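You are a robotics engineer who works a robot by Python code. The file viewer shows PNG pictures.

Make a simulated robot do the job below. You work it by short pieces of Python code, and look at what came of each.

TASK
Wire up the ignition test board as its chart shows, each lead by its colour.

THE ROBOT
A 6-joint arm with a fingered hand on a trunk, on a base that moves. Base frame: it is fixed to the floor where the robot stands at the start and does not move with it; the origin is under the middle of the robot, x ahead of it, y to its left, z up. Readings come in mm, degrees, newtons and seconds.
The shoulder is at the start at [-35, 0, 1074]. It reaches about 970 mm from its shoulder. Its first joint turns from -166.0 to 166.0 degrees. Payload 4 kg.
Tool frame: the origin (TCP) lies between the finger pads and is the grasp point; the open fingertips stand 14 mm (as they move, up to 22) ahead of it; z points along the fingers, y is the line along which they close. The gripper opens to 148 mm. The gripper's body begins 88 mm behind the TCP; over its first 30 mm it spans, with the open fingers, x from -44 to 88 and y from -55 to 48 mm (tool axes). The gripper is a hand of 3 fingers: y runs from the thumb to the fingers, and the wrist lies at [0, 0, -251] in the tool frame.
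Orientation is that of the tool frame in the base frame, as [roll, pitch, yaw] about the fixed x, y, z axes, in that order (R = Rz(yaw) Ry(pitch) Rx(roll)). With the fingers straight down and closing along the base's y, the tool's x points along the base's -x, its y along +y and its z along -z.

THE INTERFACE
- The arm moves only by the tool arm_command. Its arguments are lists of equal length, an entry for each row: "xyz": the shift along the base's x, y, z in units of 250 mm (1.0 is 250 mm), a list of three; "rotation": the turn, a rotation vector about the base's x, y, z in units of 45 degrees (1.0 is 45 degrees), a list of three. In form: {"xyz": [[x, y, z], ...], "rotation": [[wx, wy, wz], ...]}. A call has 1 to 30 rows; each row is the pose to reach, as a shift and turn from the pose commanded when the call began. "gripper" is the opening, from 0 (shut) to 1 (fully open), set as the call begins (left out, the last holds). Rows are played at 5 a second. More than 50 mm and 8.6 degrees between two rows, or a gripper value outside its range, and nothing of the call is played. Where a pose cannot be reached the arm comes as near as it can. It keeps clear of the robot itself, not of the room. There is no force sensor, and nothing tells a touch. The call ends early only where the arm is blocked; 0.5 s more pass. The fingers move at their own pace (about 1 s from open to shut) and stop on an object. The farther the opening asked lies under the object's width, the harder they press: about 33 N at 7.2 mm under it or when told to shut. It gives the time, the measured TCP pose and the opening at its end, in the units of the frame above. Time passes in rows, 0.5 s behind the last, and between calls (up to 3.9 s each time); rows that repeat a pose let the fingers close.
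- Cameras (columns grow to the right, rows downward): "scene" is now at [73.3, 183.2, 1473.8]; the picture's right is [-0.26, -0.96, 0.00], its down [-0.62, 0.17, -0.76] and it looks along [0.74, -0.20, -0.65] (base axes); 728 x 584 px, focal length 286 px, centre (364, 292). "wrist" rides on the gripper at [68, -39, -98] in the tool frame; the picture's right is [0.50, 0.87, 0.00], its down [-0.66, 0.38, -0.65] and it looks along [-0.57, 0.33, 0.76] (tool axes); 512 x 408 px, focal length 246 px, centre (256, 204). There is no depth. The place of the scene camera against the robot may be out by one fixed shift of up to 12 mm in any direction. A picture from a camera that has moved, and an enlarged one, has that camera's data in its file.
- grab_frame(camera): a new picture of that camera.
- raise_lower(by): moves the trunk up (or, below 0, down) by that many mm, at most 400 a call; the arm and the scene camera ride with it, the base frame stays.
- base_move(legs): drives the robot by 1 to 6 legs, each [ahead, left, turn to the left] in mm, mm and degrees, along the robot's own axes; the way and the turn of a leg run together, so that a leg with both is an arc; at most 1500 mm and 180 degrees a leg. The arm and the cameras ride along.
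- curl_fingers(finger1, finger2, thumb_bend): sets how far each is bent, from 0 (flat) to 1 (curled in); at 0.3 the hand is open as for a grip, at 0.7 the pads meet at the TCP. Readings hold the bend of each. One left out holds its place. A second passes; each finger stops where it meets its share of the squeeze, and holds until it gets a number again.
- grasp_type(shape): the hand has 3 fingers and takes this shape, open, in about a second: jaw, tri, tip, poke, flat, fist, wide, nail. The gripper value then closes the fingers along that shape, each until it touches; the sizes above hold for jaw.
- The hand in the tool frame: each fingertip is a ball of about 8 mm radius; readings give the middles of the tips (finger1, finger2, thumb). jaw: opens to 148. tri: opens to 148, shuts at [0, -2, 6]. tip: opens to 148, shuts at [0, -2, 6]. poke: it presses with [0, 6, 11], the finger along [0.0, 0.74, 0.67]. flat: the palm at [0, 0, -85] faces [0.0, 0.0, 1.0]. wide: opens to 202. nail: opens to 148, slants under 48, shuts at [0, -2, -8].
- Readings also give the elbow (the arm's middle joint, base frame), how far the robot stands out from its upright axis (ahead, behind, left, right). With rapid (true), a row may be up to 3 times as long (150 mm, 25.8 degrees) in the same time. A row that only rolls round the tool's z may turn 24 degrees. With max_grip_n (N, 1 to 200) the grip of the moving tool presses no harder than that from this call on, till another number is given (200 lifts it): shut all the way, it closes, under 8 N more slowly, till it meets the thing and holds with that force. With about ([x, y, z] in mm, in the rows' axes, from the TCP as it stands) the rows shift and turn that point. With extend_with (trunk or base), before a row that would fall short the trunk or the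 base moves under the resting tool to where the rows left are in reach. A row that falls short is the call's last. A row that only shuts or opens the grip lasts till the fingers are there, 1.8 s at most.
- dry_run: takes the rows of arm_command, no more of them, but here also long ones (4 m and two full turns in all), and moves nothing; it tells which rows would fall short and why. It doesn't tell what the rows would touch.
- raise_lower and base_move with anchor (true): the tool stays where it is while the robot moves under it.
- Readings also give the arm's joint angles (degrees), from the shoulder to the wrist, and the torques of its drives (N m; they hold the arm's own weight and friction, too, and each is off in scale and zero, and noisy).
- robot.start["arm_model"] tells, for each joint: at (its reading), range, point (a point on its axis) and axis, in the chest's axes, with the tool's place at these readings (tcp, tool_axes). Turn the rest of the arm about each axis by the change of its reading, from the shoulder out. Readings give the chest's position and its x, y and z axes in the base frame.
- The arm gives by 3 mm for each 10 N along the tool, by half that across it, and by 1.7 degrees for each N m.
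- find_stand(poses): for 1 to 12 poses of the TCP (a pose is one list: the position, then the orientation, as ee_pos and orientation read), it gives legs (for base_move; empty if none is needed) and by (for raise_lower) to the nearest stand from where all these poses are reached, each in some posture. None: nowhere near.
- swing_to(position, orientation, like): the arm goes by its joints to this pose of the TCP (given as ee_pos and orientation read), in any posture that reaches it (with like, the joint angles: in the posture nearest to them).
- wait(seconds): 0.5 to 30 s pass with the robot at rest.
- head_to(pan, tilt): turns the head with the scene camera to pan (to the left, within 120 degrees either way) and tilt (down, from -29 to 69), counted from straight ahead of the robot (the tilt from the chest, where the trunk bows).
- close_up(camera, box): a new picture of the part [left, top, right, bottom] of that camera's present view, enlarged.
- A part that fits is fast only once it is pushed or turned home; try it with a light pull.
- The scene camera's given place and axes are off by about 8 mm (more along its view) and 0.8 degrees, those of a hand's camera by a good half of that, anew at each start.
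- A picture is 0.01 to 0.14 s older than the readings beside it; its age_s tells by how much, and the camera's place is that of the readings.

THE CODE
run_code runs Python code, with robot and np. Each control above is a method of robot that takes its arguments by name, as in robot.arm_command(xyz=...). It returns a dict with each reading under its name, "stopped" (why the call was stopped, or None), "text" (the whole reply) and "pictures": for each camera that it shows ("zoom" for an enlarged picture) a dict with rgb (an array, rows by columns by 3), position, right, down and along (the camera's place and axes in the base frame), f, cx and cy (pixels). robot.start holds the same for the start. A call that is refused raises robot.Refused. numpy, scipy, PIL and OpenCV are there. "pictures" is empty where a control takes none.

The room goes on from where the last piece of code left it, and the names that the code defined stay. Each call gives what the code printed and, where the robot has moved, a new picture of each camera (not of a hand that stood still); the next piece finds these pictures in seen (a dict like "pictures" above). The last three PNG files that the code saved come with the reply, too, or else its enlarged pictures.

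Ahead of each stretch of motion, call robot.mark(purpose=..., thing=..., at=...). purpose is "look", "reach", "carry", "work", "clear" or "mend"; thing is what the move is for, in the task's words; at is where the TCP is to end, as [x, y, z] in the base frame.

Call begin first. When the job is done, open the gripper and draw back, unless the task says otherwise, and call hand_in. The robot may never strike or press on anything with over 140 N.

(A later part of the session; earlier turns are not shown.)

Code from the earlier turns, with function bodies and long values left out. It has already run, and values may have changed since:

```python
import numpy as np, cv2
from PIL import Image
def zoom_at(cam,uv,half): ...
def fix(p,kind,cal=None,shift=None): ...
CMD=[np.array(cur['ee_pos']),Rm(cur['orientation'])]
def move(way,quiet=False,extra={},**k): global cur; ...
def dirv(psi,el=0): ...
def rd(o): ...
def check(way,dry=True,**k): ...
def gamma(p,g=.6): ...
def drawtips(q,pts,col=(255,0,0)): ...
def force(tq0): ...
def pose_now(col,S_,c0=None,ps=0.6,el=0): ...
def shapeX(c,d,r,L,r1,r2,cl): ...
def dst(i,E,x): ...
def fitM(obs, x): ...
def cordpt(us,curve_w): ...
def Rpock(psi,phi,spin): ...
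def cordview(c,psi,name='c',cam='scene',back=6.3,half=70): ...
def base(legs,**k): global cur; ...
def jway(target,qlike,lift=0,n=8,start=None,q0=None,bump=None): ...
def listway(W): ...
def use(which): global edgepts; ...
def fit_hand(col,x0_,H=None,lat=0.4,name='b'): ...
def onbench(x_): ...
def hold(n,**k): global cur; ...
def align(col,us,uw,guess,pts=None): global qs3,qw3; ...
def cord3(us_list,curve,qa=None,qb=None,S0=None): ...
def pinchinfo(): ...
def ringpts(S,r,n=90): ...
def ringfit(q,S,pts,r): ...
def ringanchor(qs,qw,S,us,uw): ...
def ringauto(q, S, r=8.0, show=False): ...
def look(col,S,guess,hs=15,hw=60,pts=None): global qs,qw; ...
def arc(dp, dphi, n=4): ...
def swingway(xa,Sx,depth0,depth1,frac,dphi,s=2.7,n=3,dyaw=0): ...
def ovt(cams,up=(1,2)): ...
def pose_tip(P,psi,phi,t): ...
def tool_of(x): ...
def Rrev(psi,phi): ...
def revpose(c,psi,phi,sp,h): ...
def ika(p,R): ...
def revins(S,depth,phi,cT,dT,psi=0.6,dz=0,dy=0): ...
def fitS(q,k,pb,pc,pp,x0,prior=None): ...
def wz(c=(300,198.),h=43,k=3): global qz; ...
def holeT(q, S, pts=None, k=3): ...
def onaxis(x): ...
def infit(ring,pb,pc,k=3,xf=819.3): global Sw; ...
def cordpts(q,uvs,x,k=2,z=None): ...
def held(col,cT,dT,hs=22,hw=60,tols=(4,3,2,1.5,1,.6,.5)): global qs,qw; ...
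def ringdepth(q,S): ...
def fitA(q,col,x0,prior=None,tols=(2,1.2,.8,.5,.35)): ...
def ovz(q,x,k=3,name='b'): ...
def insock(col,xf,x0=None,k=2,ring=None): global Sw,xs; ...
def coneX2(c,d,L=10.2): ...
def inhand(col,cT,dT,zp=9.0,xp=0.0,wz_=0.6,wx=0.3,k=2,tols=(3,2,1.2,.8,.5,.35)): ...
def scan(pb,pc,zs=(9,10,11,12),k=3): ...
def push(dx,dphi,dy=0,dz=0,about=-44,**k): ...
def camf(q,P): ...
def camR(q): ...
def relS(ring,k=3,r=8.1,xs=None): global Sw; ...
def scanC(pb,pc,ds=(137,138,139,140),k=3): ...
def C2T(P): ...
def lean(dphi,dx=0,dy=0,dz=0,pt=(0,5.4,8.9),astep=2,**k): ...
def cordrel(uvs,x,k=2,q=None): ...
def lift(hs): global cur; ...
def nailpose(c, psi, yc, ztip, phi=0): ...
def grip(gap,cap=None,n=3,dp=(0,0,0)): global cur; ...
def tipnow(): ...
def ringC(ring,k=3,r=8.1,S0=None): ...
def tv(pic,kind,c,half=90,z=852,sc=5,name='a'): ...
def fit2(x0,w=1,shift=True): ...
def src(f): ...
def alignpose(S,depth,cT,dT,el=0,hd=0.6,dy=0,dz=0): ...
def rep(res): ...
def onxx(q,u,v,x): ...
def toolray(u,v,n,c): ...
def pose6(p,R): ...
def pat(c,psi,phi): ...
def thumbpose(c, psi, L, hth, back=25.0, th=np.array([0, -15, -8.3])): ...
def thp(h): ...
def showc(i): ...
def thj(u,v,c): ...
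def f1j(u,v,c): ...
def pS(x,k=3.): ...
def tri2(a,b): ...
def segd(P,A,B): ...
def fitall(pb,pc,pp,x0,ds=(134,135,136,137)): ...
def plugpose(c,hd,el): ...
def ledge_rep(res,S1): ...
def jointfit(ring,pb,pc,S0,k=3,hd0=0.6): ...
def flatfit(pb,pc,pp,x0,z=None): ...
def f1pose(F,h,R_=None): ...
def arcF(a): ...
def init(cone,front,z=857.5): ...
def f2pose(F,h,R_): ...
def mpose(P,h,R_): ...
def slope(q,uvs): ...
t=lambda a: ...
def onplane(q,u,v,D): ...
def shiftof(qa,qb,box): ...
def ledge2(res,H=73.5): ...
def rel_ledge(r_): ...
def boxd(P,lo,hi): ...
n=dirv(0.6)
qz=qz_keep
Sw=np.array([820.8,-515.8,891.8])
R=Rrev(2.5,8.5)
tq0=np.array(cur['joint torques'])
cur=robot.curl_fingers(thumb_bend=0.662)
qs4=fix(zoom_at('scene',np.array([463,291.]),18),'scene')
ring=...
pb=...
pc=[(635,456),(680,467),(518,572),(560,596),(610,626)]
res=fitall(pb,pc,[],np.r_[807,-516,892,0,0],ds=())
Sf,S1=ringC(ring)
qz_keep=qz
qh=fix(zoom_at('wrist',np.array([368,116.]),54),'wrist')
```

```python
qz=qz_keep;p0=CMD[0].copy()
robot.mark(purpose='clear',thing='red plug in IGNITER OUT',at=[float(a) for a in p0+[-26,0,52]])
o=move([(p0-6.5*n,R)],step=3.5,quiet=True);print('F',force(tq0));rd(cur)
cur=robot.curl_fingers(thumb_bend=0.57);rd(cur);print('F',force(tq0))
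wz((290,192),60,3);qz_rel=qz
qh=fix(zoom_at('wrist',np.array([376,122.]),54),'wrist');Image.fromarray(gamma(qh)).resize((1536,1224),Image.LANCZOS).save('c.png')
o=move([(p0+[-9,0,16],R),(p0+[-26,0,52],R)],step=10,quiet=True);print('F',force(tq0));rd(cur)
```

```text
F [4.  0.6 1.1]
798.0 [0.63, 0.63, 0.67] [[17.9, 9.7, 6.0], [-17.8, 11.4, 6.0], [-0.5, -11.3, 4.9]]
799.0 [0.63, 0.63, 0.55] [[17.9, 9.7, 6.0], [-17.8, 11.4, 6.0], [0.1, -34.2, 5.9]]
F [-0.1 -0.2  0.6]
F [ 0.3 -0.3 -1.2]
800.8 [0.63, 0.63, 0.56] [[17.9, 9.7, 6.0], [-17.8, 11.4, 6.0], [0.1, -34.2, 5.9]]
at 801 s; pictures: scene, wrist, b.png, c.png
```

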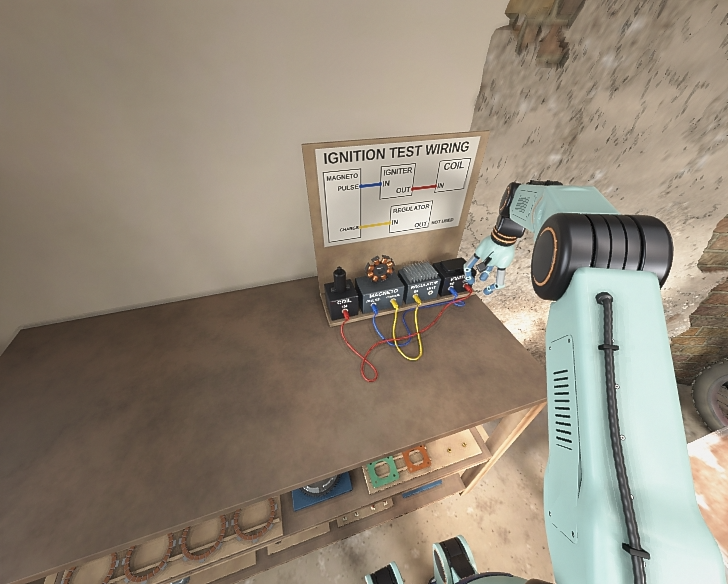

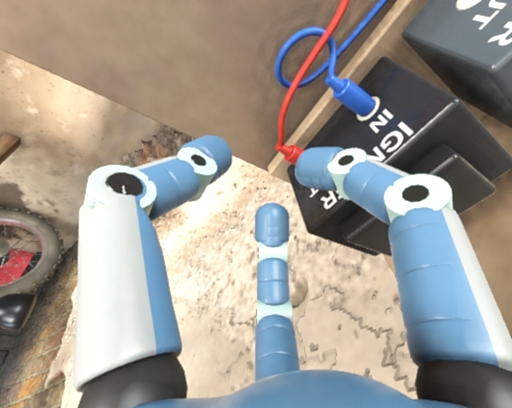

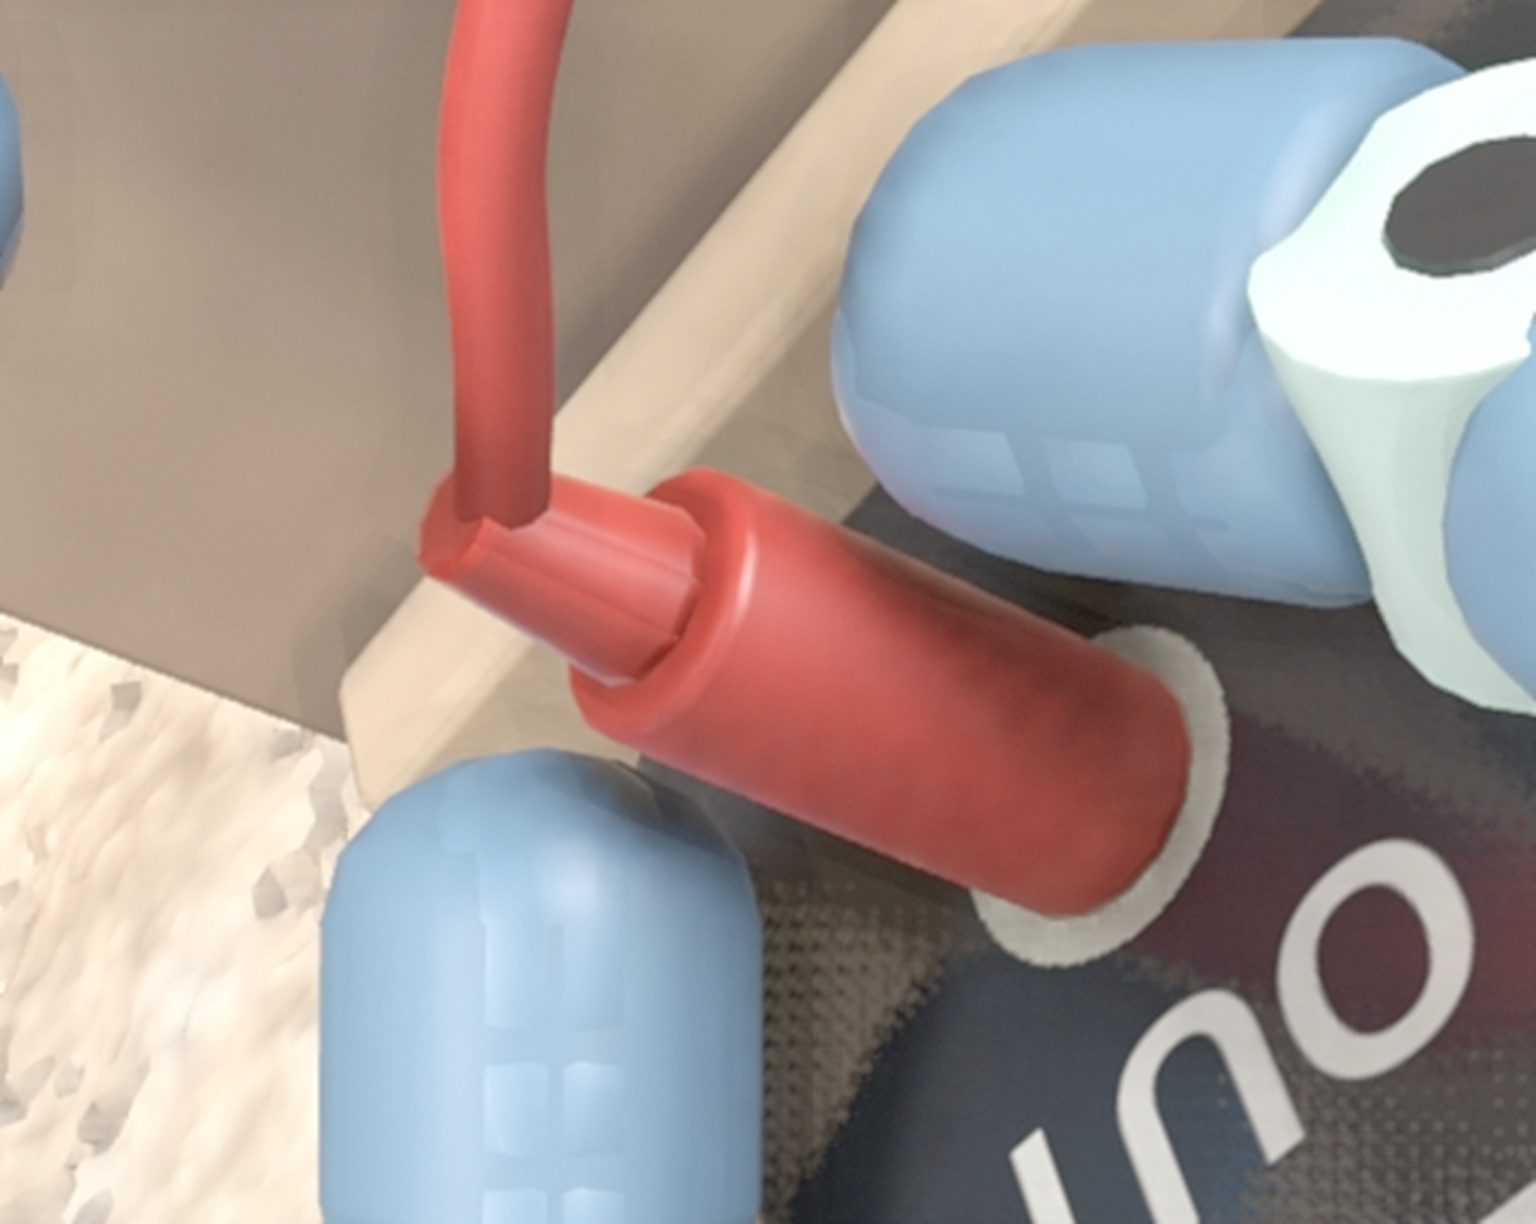

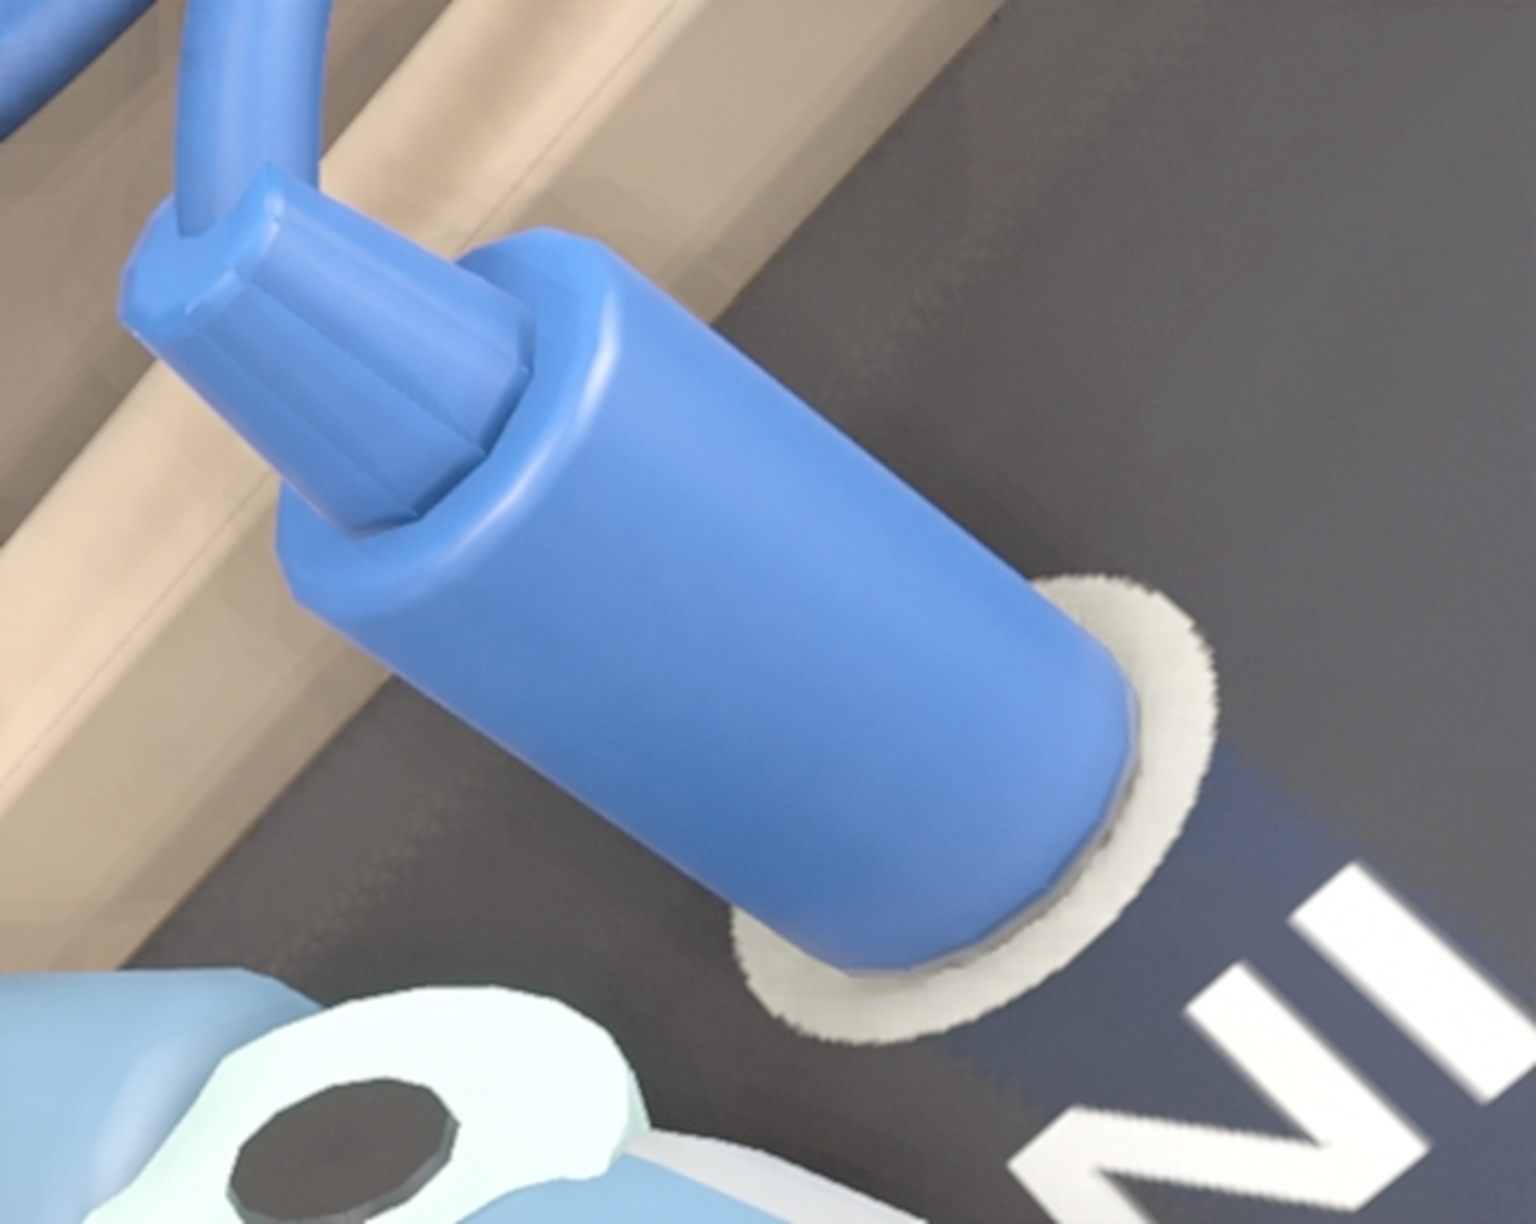

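```python
qz=qz_rel
ring=[(971,895),(985,930),(1015,957),(1058,967),(1112,950),(1165,903),(1207,838),(1228,765),(1225,700),(1200,651),(1160,627),(1115,630)]
pb=[(645,493),(672,474),(702,466),(730,475),(810,510),(920,560),(1030,610),(1120,653),(1160,675),(1180,705),(1189,745),(1177,800),(1150,855),(1113,897),(1072,917),(1040,912),(960,883),(860,843),(760,803),(660,760),(597,735),(575,710),(569,675)]
pc=[(445,479),(425,510),(417,550),(430,576),(490,611),(545,645),(565,476),(610,486)]
print('red OUT');jointfit(ring,pb,pc,Sw)
qz=qh
ringI=[(732,915),(738,965),(765,1010),(812,1037),(870,1045),(950,1030),(1030,990),(1105,930),(1170,850),(1208,765),(1217,695),(1202,637),(1160,592),(1100,575),(1050,578)]
pbI=[(462,255),(505,236),(550,227),(603,245),(700,320),(830,422),(960,525),(1095,635),(1122,670),(1133,735),(1108,810),(1050,885),(980,940),(905,971),(847,968),(740,908),(620,824),(480,727),(360,645),(297,600),(276,548),(280,490)]
pcI=[(170,200),(130,255),(119,290),(122,320),(185,390),(255,458),(325,194),(380,222),(440,254)]
print('blue IN');jointfit(ringI,pbI,pcI,np.array([820.,-463,892]))
fs=fix(robot.grab_frame(camera='scene')['pictures']['scene'],'scene')
socks={'COIL':(345,313),'PULSE':(374,306),'CHARGE':(394,302),'REG IN':(416,297),'IGN IN':(452,290),'IGN OUT':(467,287)}
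Z={k:fix(zoom_at('scene',np.array(v,float)+[1.2,2.5],9),'scene') for k,v in socks.items()}
im=Image.new('RGB',(728*2,584*3))
for i,k in enumerate(Z): im.paste(Image.fromarray(gamma(Z[k])),((i%2)*728,(i//2)*584))
im.save('a.png')
```

```text
red OUT
S [ 819.5 -515.9  891.9] depth 8.99 hd/el [-1.8 -2.7] rms 0.099
blue IN
S [ 819.1 -464.5  891.8] depth 8.74 hd/el [ 0.7 -1. ] rms 0.088
at 801 s; pictures: a.png
```

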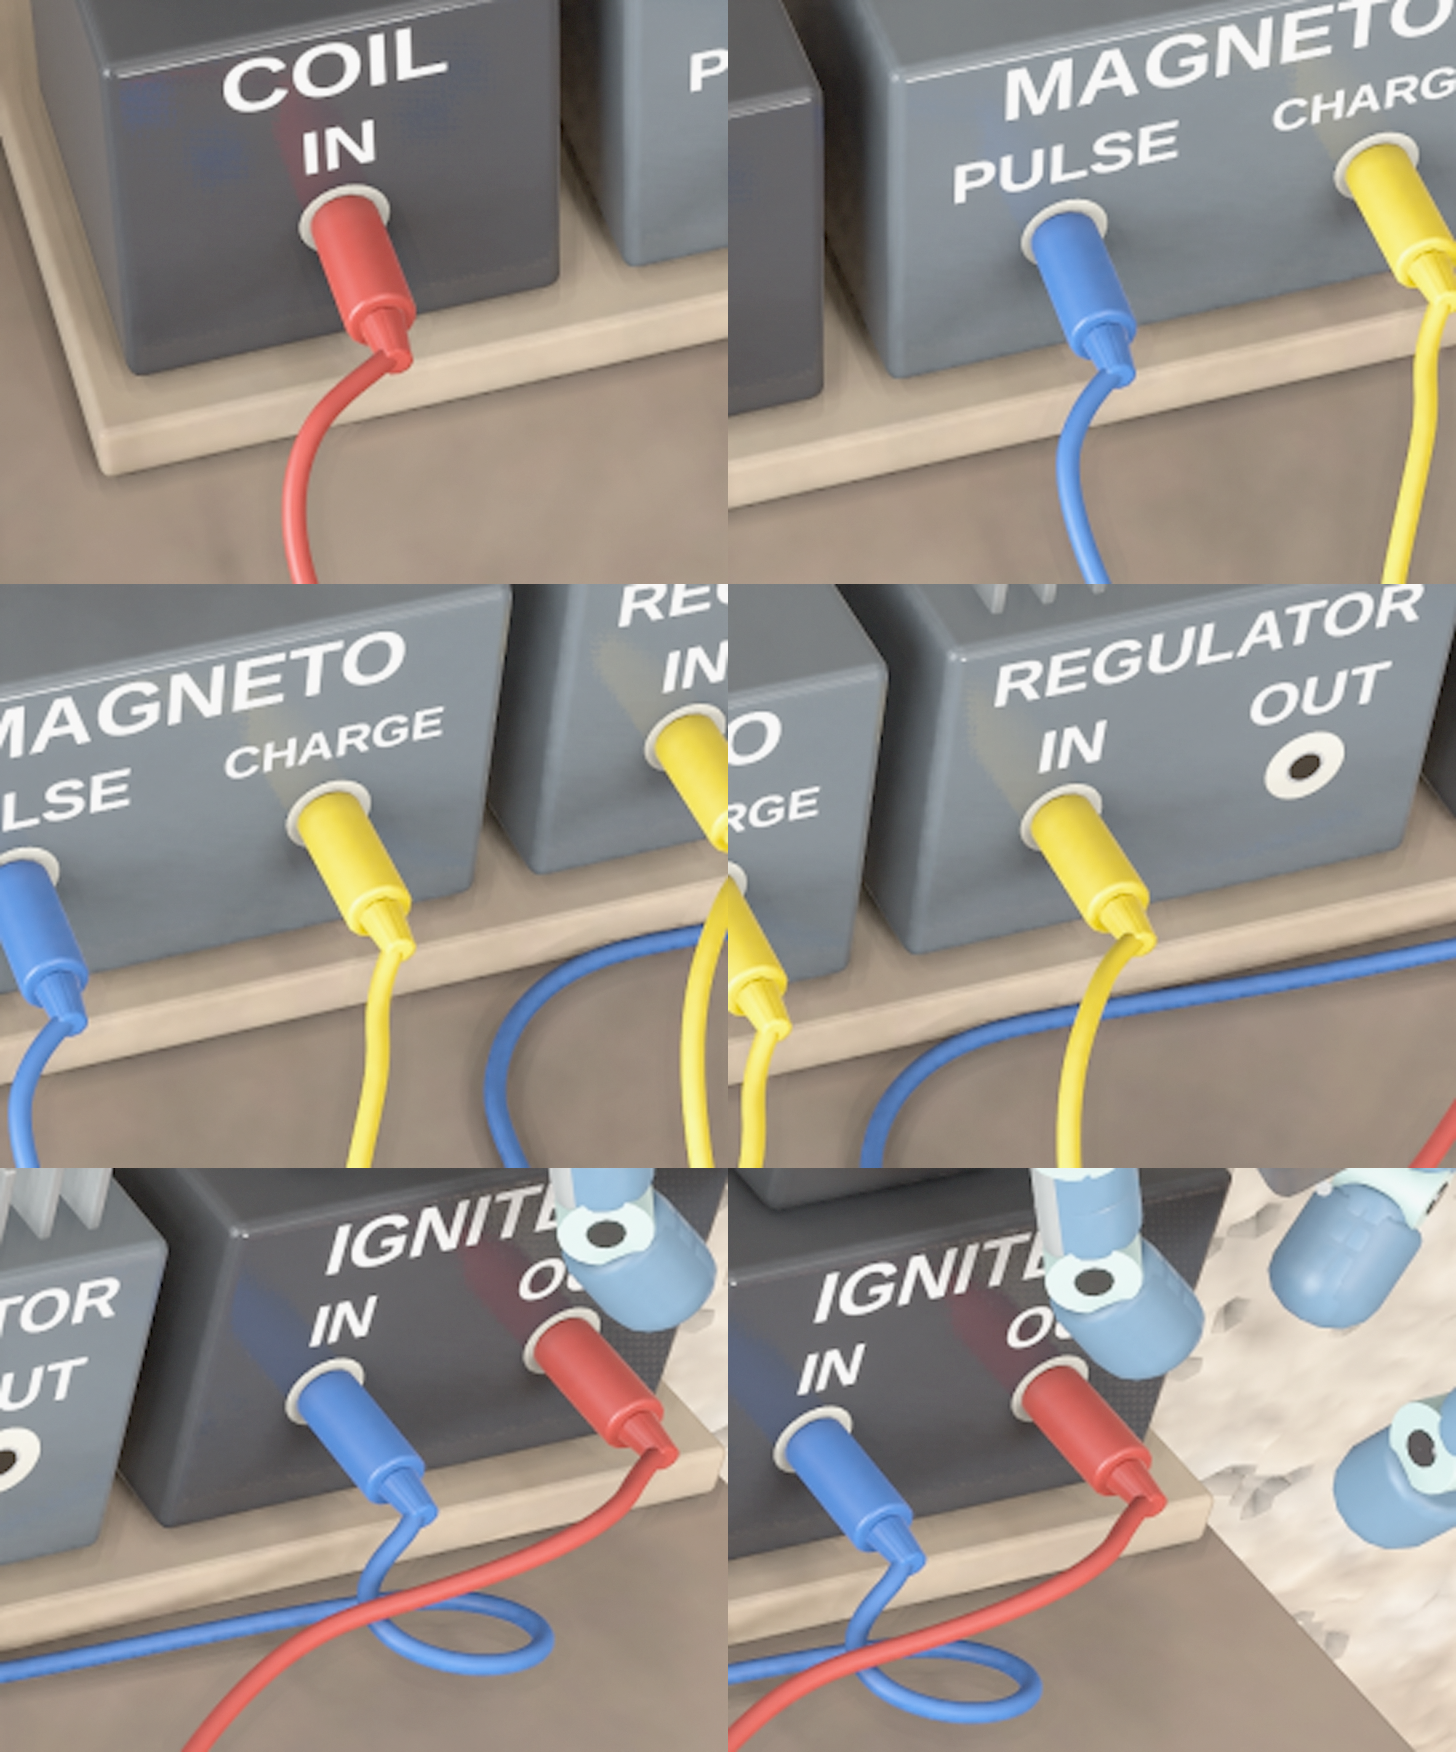

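```python
import inspect
print(CMD)
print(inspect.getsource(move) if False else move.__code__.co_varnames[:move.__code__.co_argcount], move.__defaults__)
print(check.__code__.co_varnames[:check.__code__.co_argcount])
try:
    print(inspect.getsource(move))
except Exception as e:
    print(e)
print(R)
print(cur() if callable(cur) else cur)
```

```text
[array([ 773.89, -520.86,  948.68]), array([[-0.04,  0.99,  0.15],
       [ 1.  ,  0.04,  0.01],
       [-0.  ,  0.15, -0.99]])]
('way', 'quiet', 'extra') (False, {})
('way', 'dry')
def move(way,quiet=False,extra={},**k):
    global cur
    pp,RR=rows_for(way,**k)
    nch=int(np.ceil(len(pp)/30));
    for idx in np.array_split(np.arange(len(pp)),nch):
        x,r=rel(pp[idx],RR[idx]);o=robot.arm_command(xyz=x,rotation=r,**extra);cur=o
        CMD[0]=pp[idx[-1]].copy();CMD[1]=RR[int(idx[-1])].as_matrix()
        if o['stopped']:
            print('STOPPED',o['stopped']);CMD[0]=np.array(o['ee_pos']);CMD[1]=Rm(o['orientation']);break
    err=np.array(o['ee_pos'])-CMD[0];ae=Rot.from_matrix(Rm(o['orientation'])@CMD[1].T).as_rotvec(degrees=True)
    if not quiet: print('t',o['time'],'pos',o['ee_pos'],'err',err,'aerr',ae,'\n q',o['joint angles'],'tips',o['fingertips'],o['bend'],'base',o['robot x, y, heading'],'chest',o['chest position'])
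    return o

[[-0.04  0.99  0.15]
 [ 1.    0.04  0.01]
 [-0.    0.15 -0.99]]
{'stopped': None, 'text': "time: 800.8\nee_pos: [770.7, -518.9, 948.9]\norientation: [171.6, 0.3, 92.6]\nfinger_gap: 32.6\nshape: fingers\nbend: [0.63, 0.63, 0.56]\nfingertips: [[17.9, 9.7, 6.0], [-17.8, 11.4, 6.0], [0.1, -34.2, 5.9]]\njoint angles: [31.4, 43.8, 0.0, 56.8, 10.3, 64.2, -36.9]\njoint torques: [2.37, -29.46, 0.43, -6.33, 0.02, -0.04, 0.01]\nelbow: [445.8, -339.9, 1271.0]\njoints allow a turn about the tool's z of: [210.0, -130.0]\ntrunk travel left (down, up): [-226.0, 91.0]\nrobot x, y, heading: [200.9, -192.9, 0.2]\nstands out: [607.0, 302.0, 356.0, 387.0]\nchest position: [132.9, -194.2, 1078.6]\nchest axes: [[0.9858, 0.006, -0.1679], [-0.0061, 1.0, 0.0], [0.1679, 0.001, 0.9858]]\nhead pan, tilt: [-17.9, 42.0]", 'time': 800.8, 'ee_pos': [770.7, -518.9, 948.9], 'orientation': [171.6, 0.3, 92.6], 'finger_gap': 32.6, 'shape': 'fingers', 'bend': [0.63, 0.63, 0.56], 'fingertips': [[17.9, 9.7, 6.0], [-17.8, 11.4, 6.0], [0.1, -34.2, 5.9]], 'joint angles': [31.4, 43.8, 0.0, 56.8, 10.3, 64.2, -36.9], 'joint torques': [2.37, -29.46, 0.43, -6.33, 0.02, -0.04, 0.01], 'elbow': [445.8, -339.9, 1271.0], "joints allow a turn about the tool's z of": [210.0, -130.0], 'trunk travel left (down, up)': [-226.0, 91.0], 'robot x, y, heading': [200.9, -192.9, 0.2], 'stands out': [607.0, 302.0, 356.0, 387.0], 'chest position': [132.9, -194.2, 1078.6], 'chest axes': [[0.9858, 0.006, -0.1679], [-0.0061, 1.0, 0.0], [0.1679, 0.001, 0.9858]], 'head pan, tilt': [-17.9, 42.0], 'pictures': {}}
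at 801 s; pictures: none, as the robot has not moved
```

```python
from PIL import Image
o=robot.grab_frame(camera='scene')
Image.fromarray(o['pictures']['scene']['rgb']).resize((1456,1168),Image.LANCZOS).save('s_now.png')
o=robot.grab_frame(camera='wrist')
Image.fromarray(o['pictures']['wrist']['rgb']).resize((1024,816),Image.LANCZOS).save('w_now.png')
```

```text
at 801 s; pictures: s_now.png, w_now.png
```

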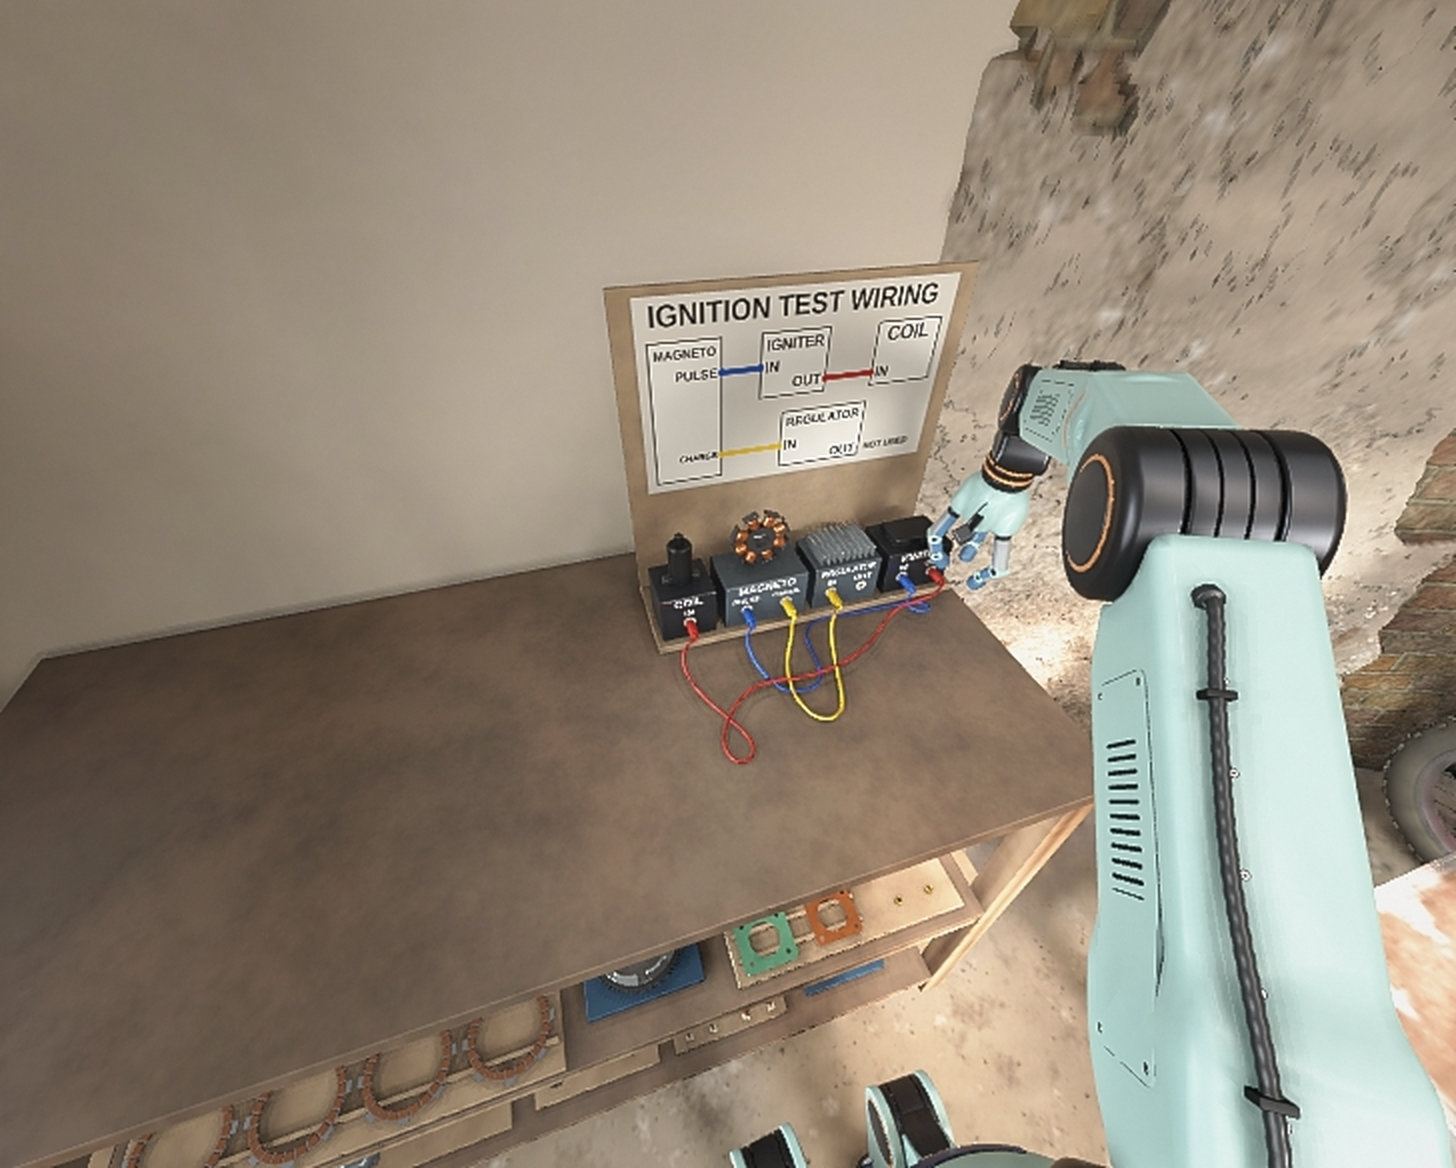

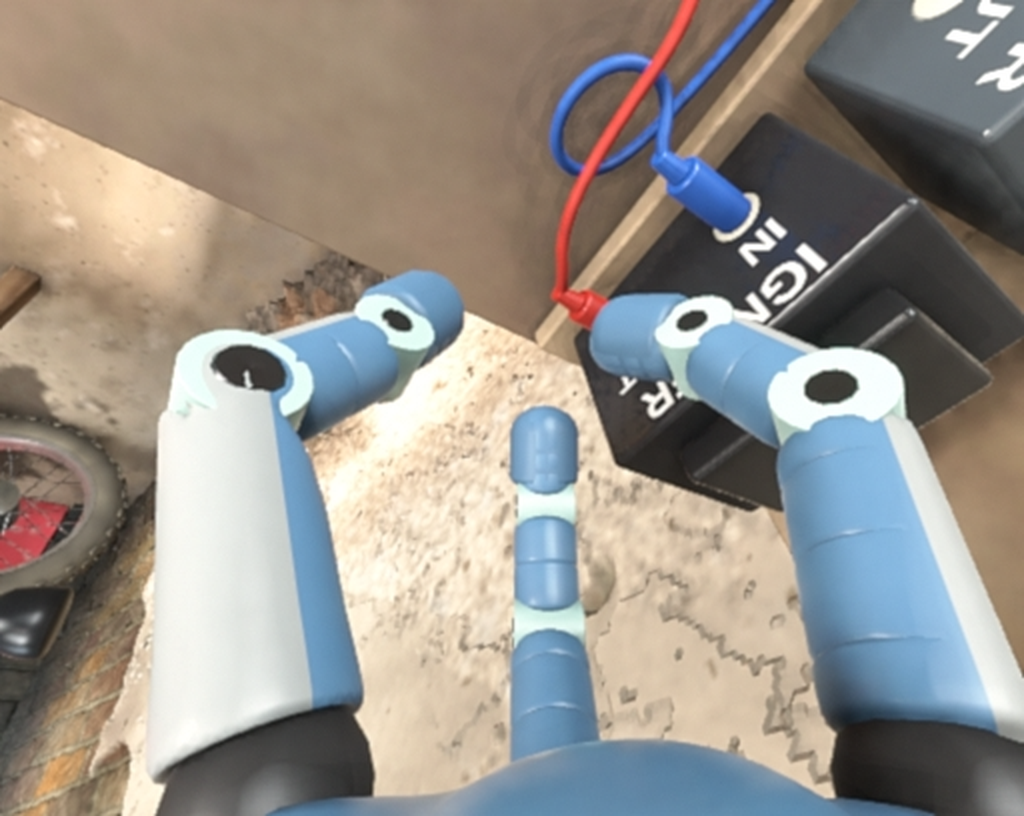

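```python
way=[((725,-515,990),R),((600,-480,1050),R)]
qs=check(way)
if qs[:,-1].max()<3:
    robot.mark(purpose='clear',thing='ignition test board',at=[600,-480,1050])
    o=move(way,extra=dict(gripper=1.0))
    print(o['finger_gap'],o['stopped'])
```

```text
7 rows; first 7 : every row is in reach
q min [ 32.  12.  59.  11.  59. -47.   0.] max [ 39.  41.  95.  14.  64. -38.   0.] end [ 39.  12.  95.  14.  59. -47.   0.] maxstep 7.447326216044097
t 802.7 pos [596.7, -477.3, 1050.0] err [-3.3  2.7  0. ] aerr [-0.3  -0.01  0.1 ] 
 q [39.2, 12.0, 0.0, 96.1, 13.3, 58.4, -47.1] tips [[71.1, 40.6, 6.3], [-70.8, 40.8, 5.8], [-0.1, -82.3, 5.3]] [0.3, 0.29, 0.3] base [201.0, -192.9, 0.2] chest [133.0, -194.2, 1078.6]
147.8 None
at 803 s; pictures: scene, wrist
```

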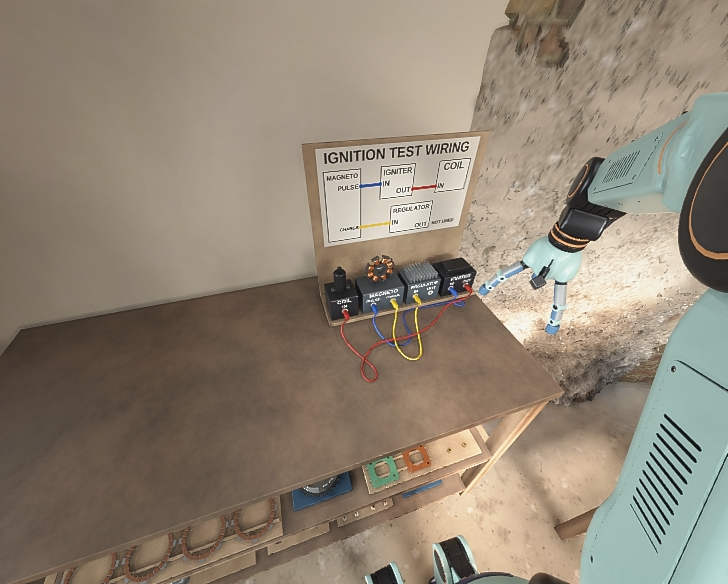

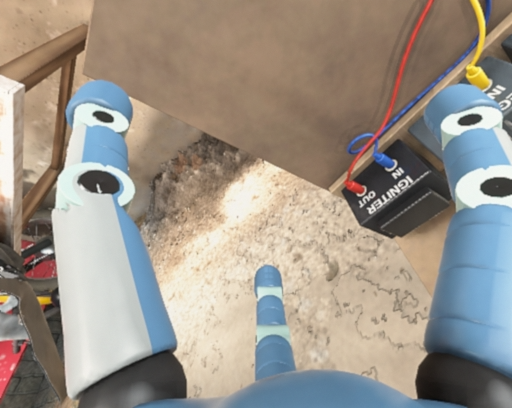

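```python
for nm,cam,box in [('z1','scene',[325,255,410,325]),('z2','scene',[400,250,485,320]),('z3','wrist',[325,115,435,205])]:
    o=robot.close_up(camera=cam,box=box)
    im=Image.fromarray(o['pictures']['zoom']['rgb'])
    im.resize((int(im.width*1.5),int(im.height*1.5)),Image.LANCZOS).save(nm+'.png')
```

```text
at 803 s; pictures: z1.png, z2.png, z3.png
```

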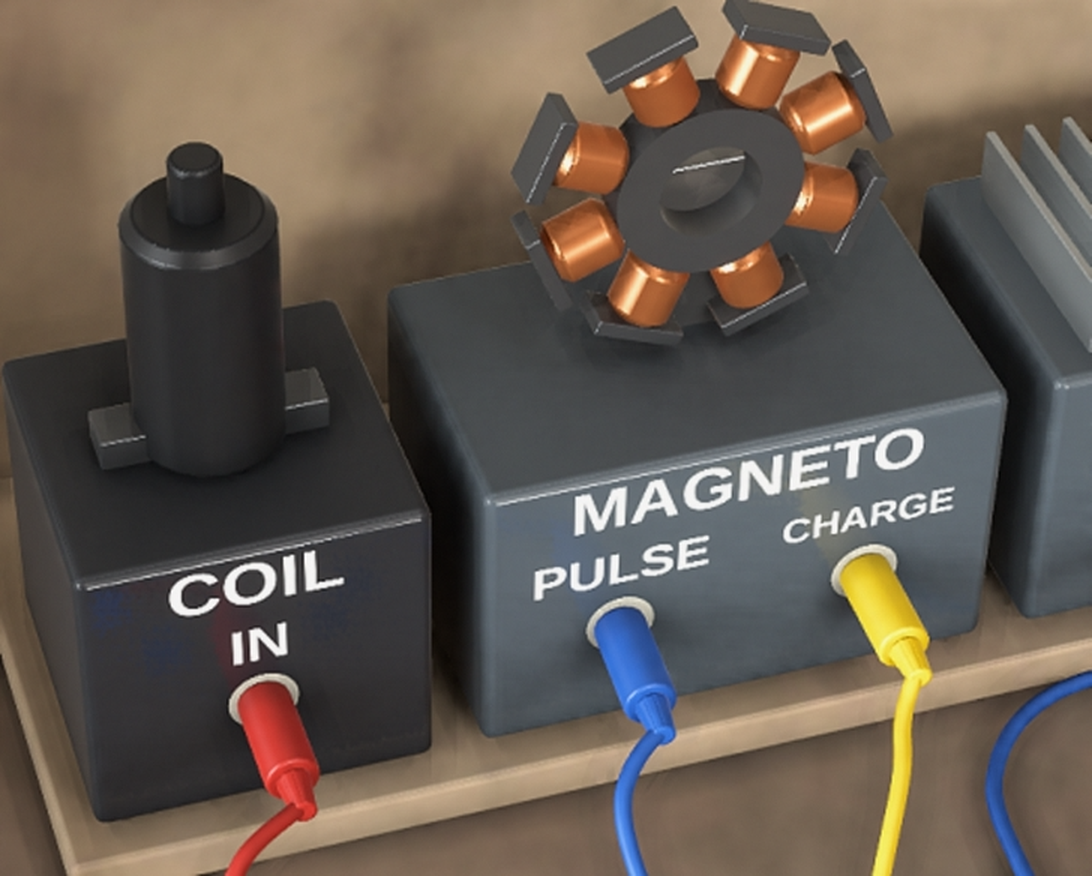

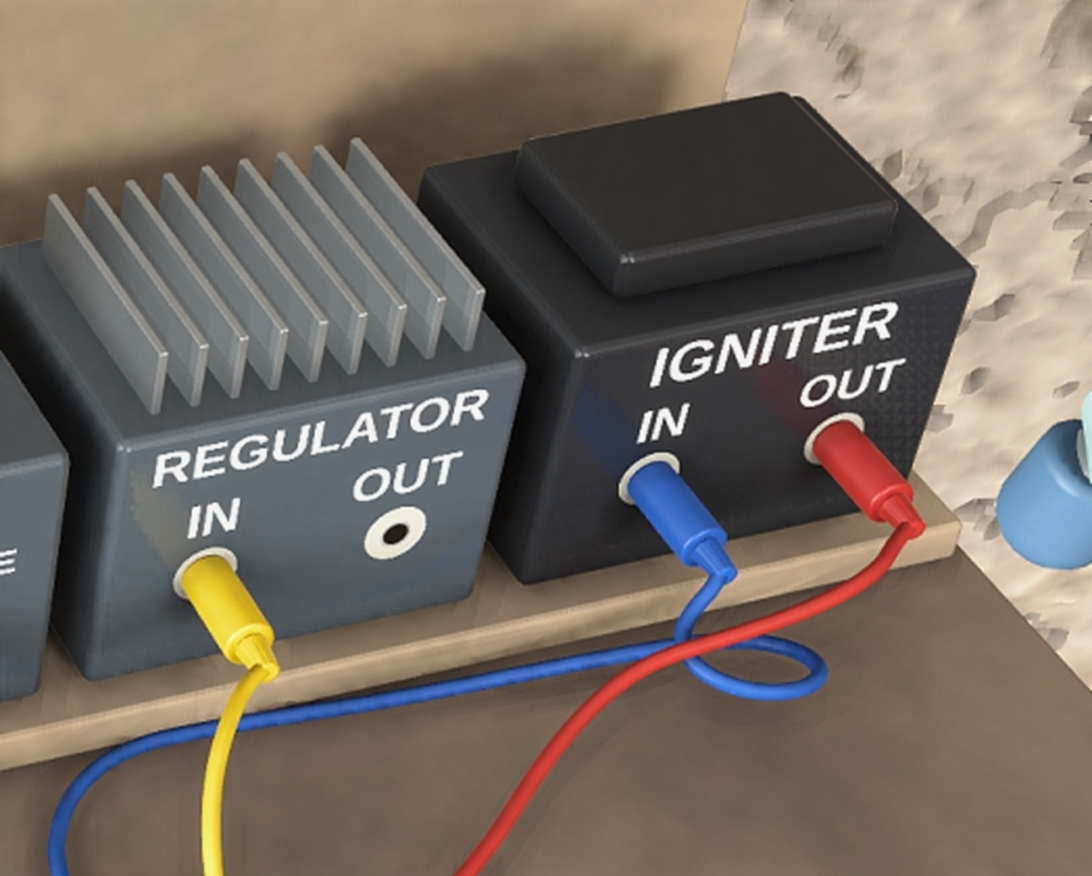

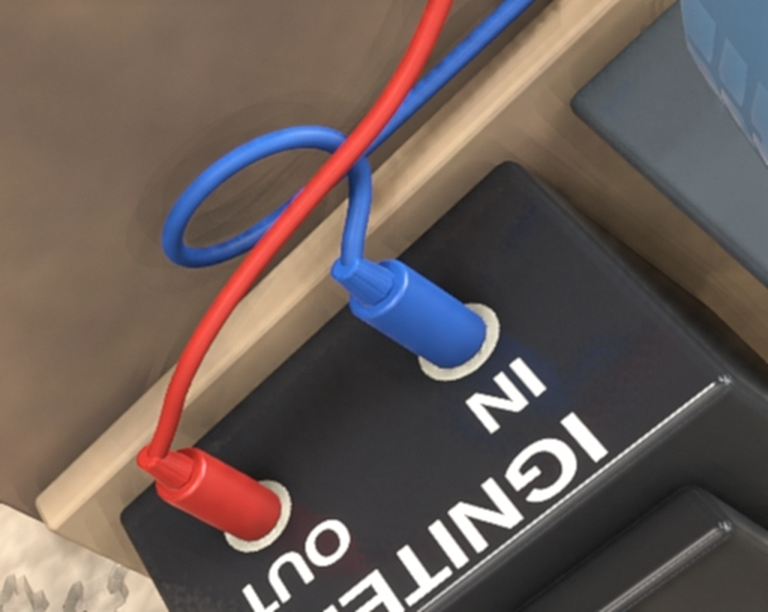

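Request:
hand_in()

```text
Handed in.
```

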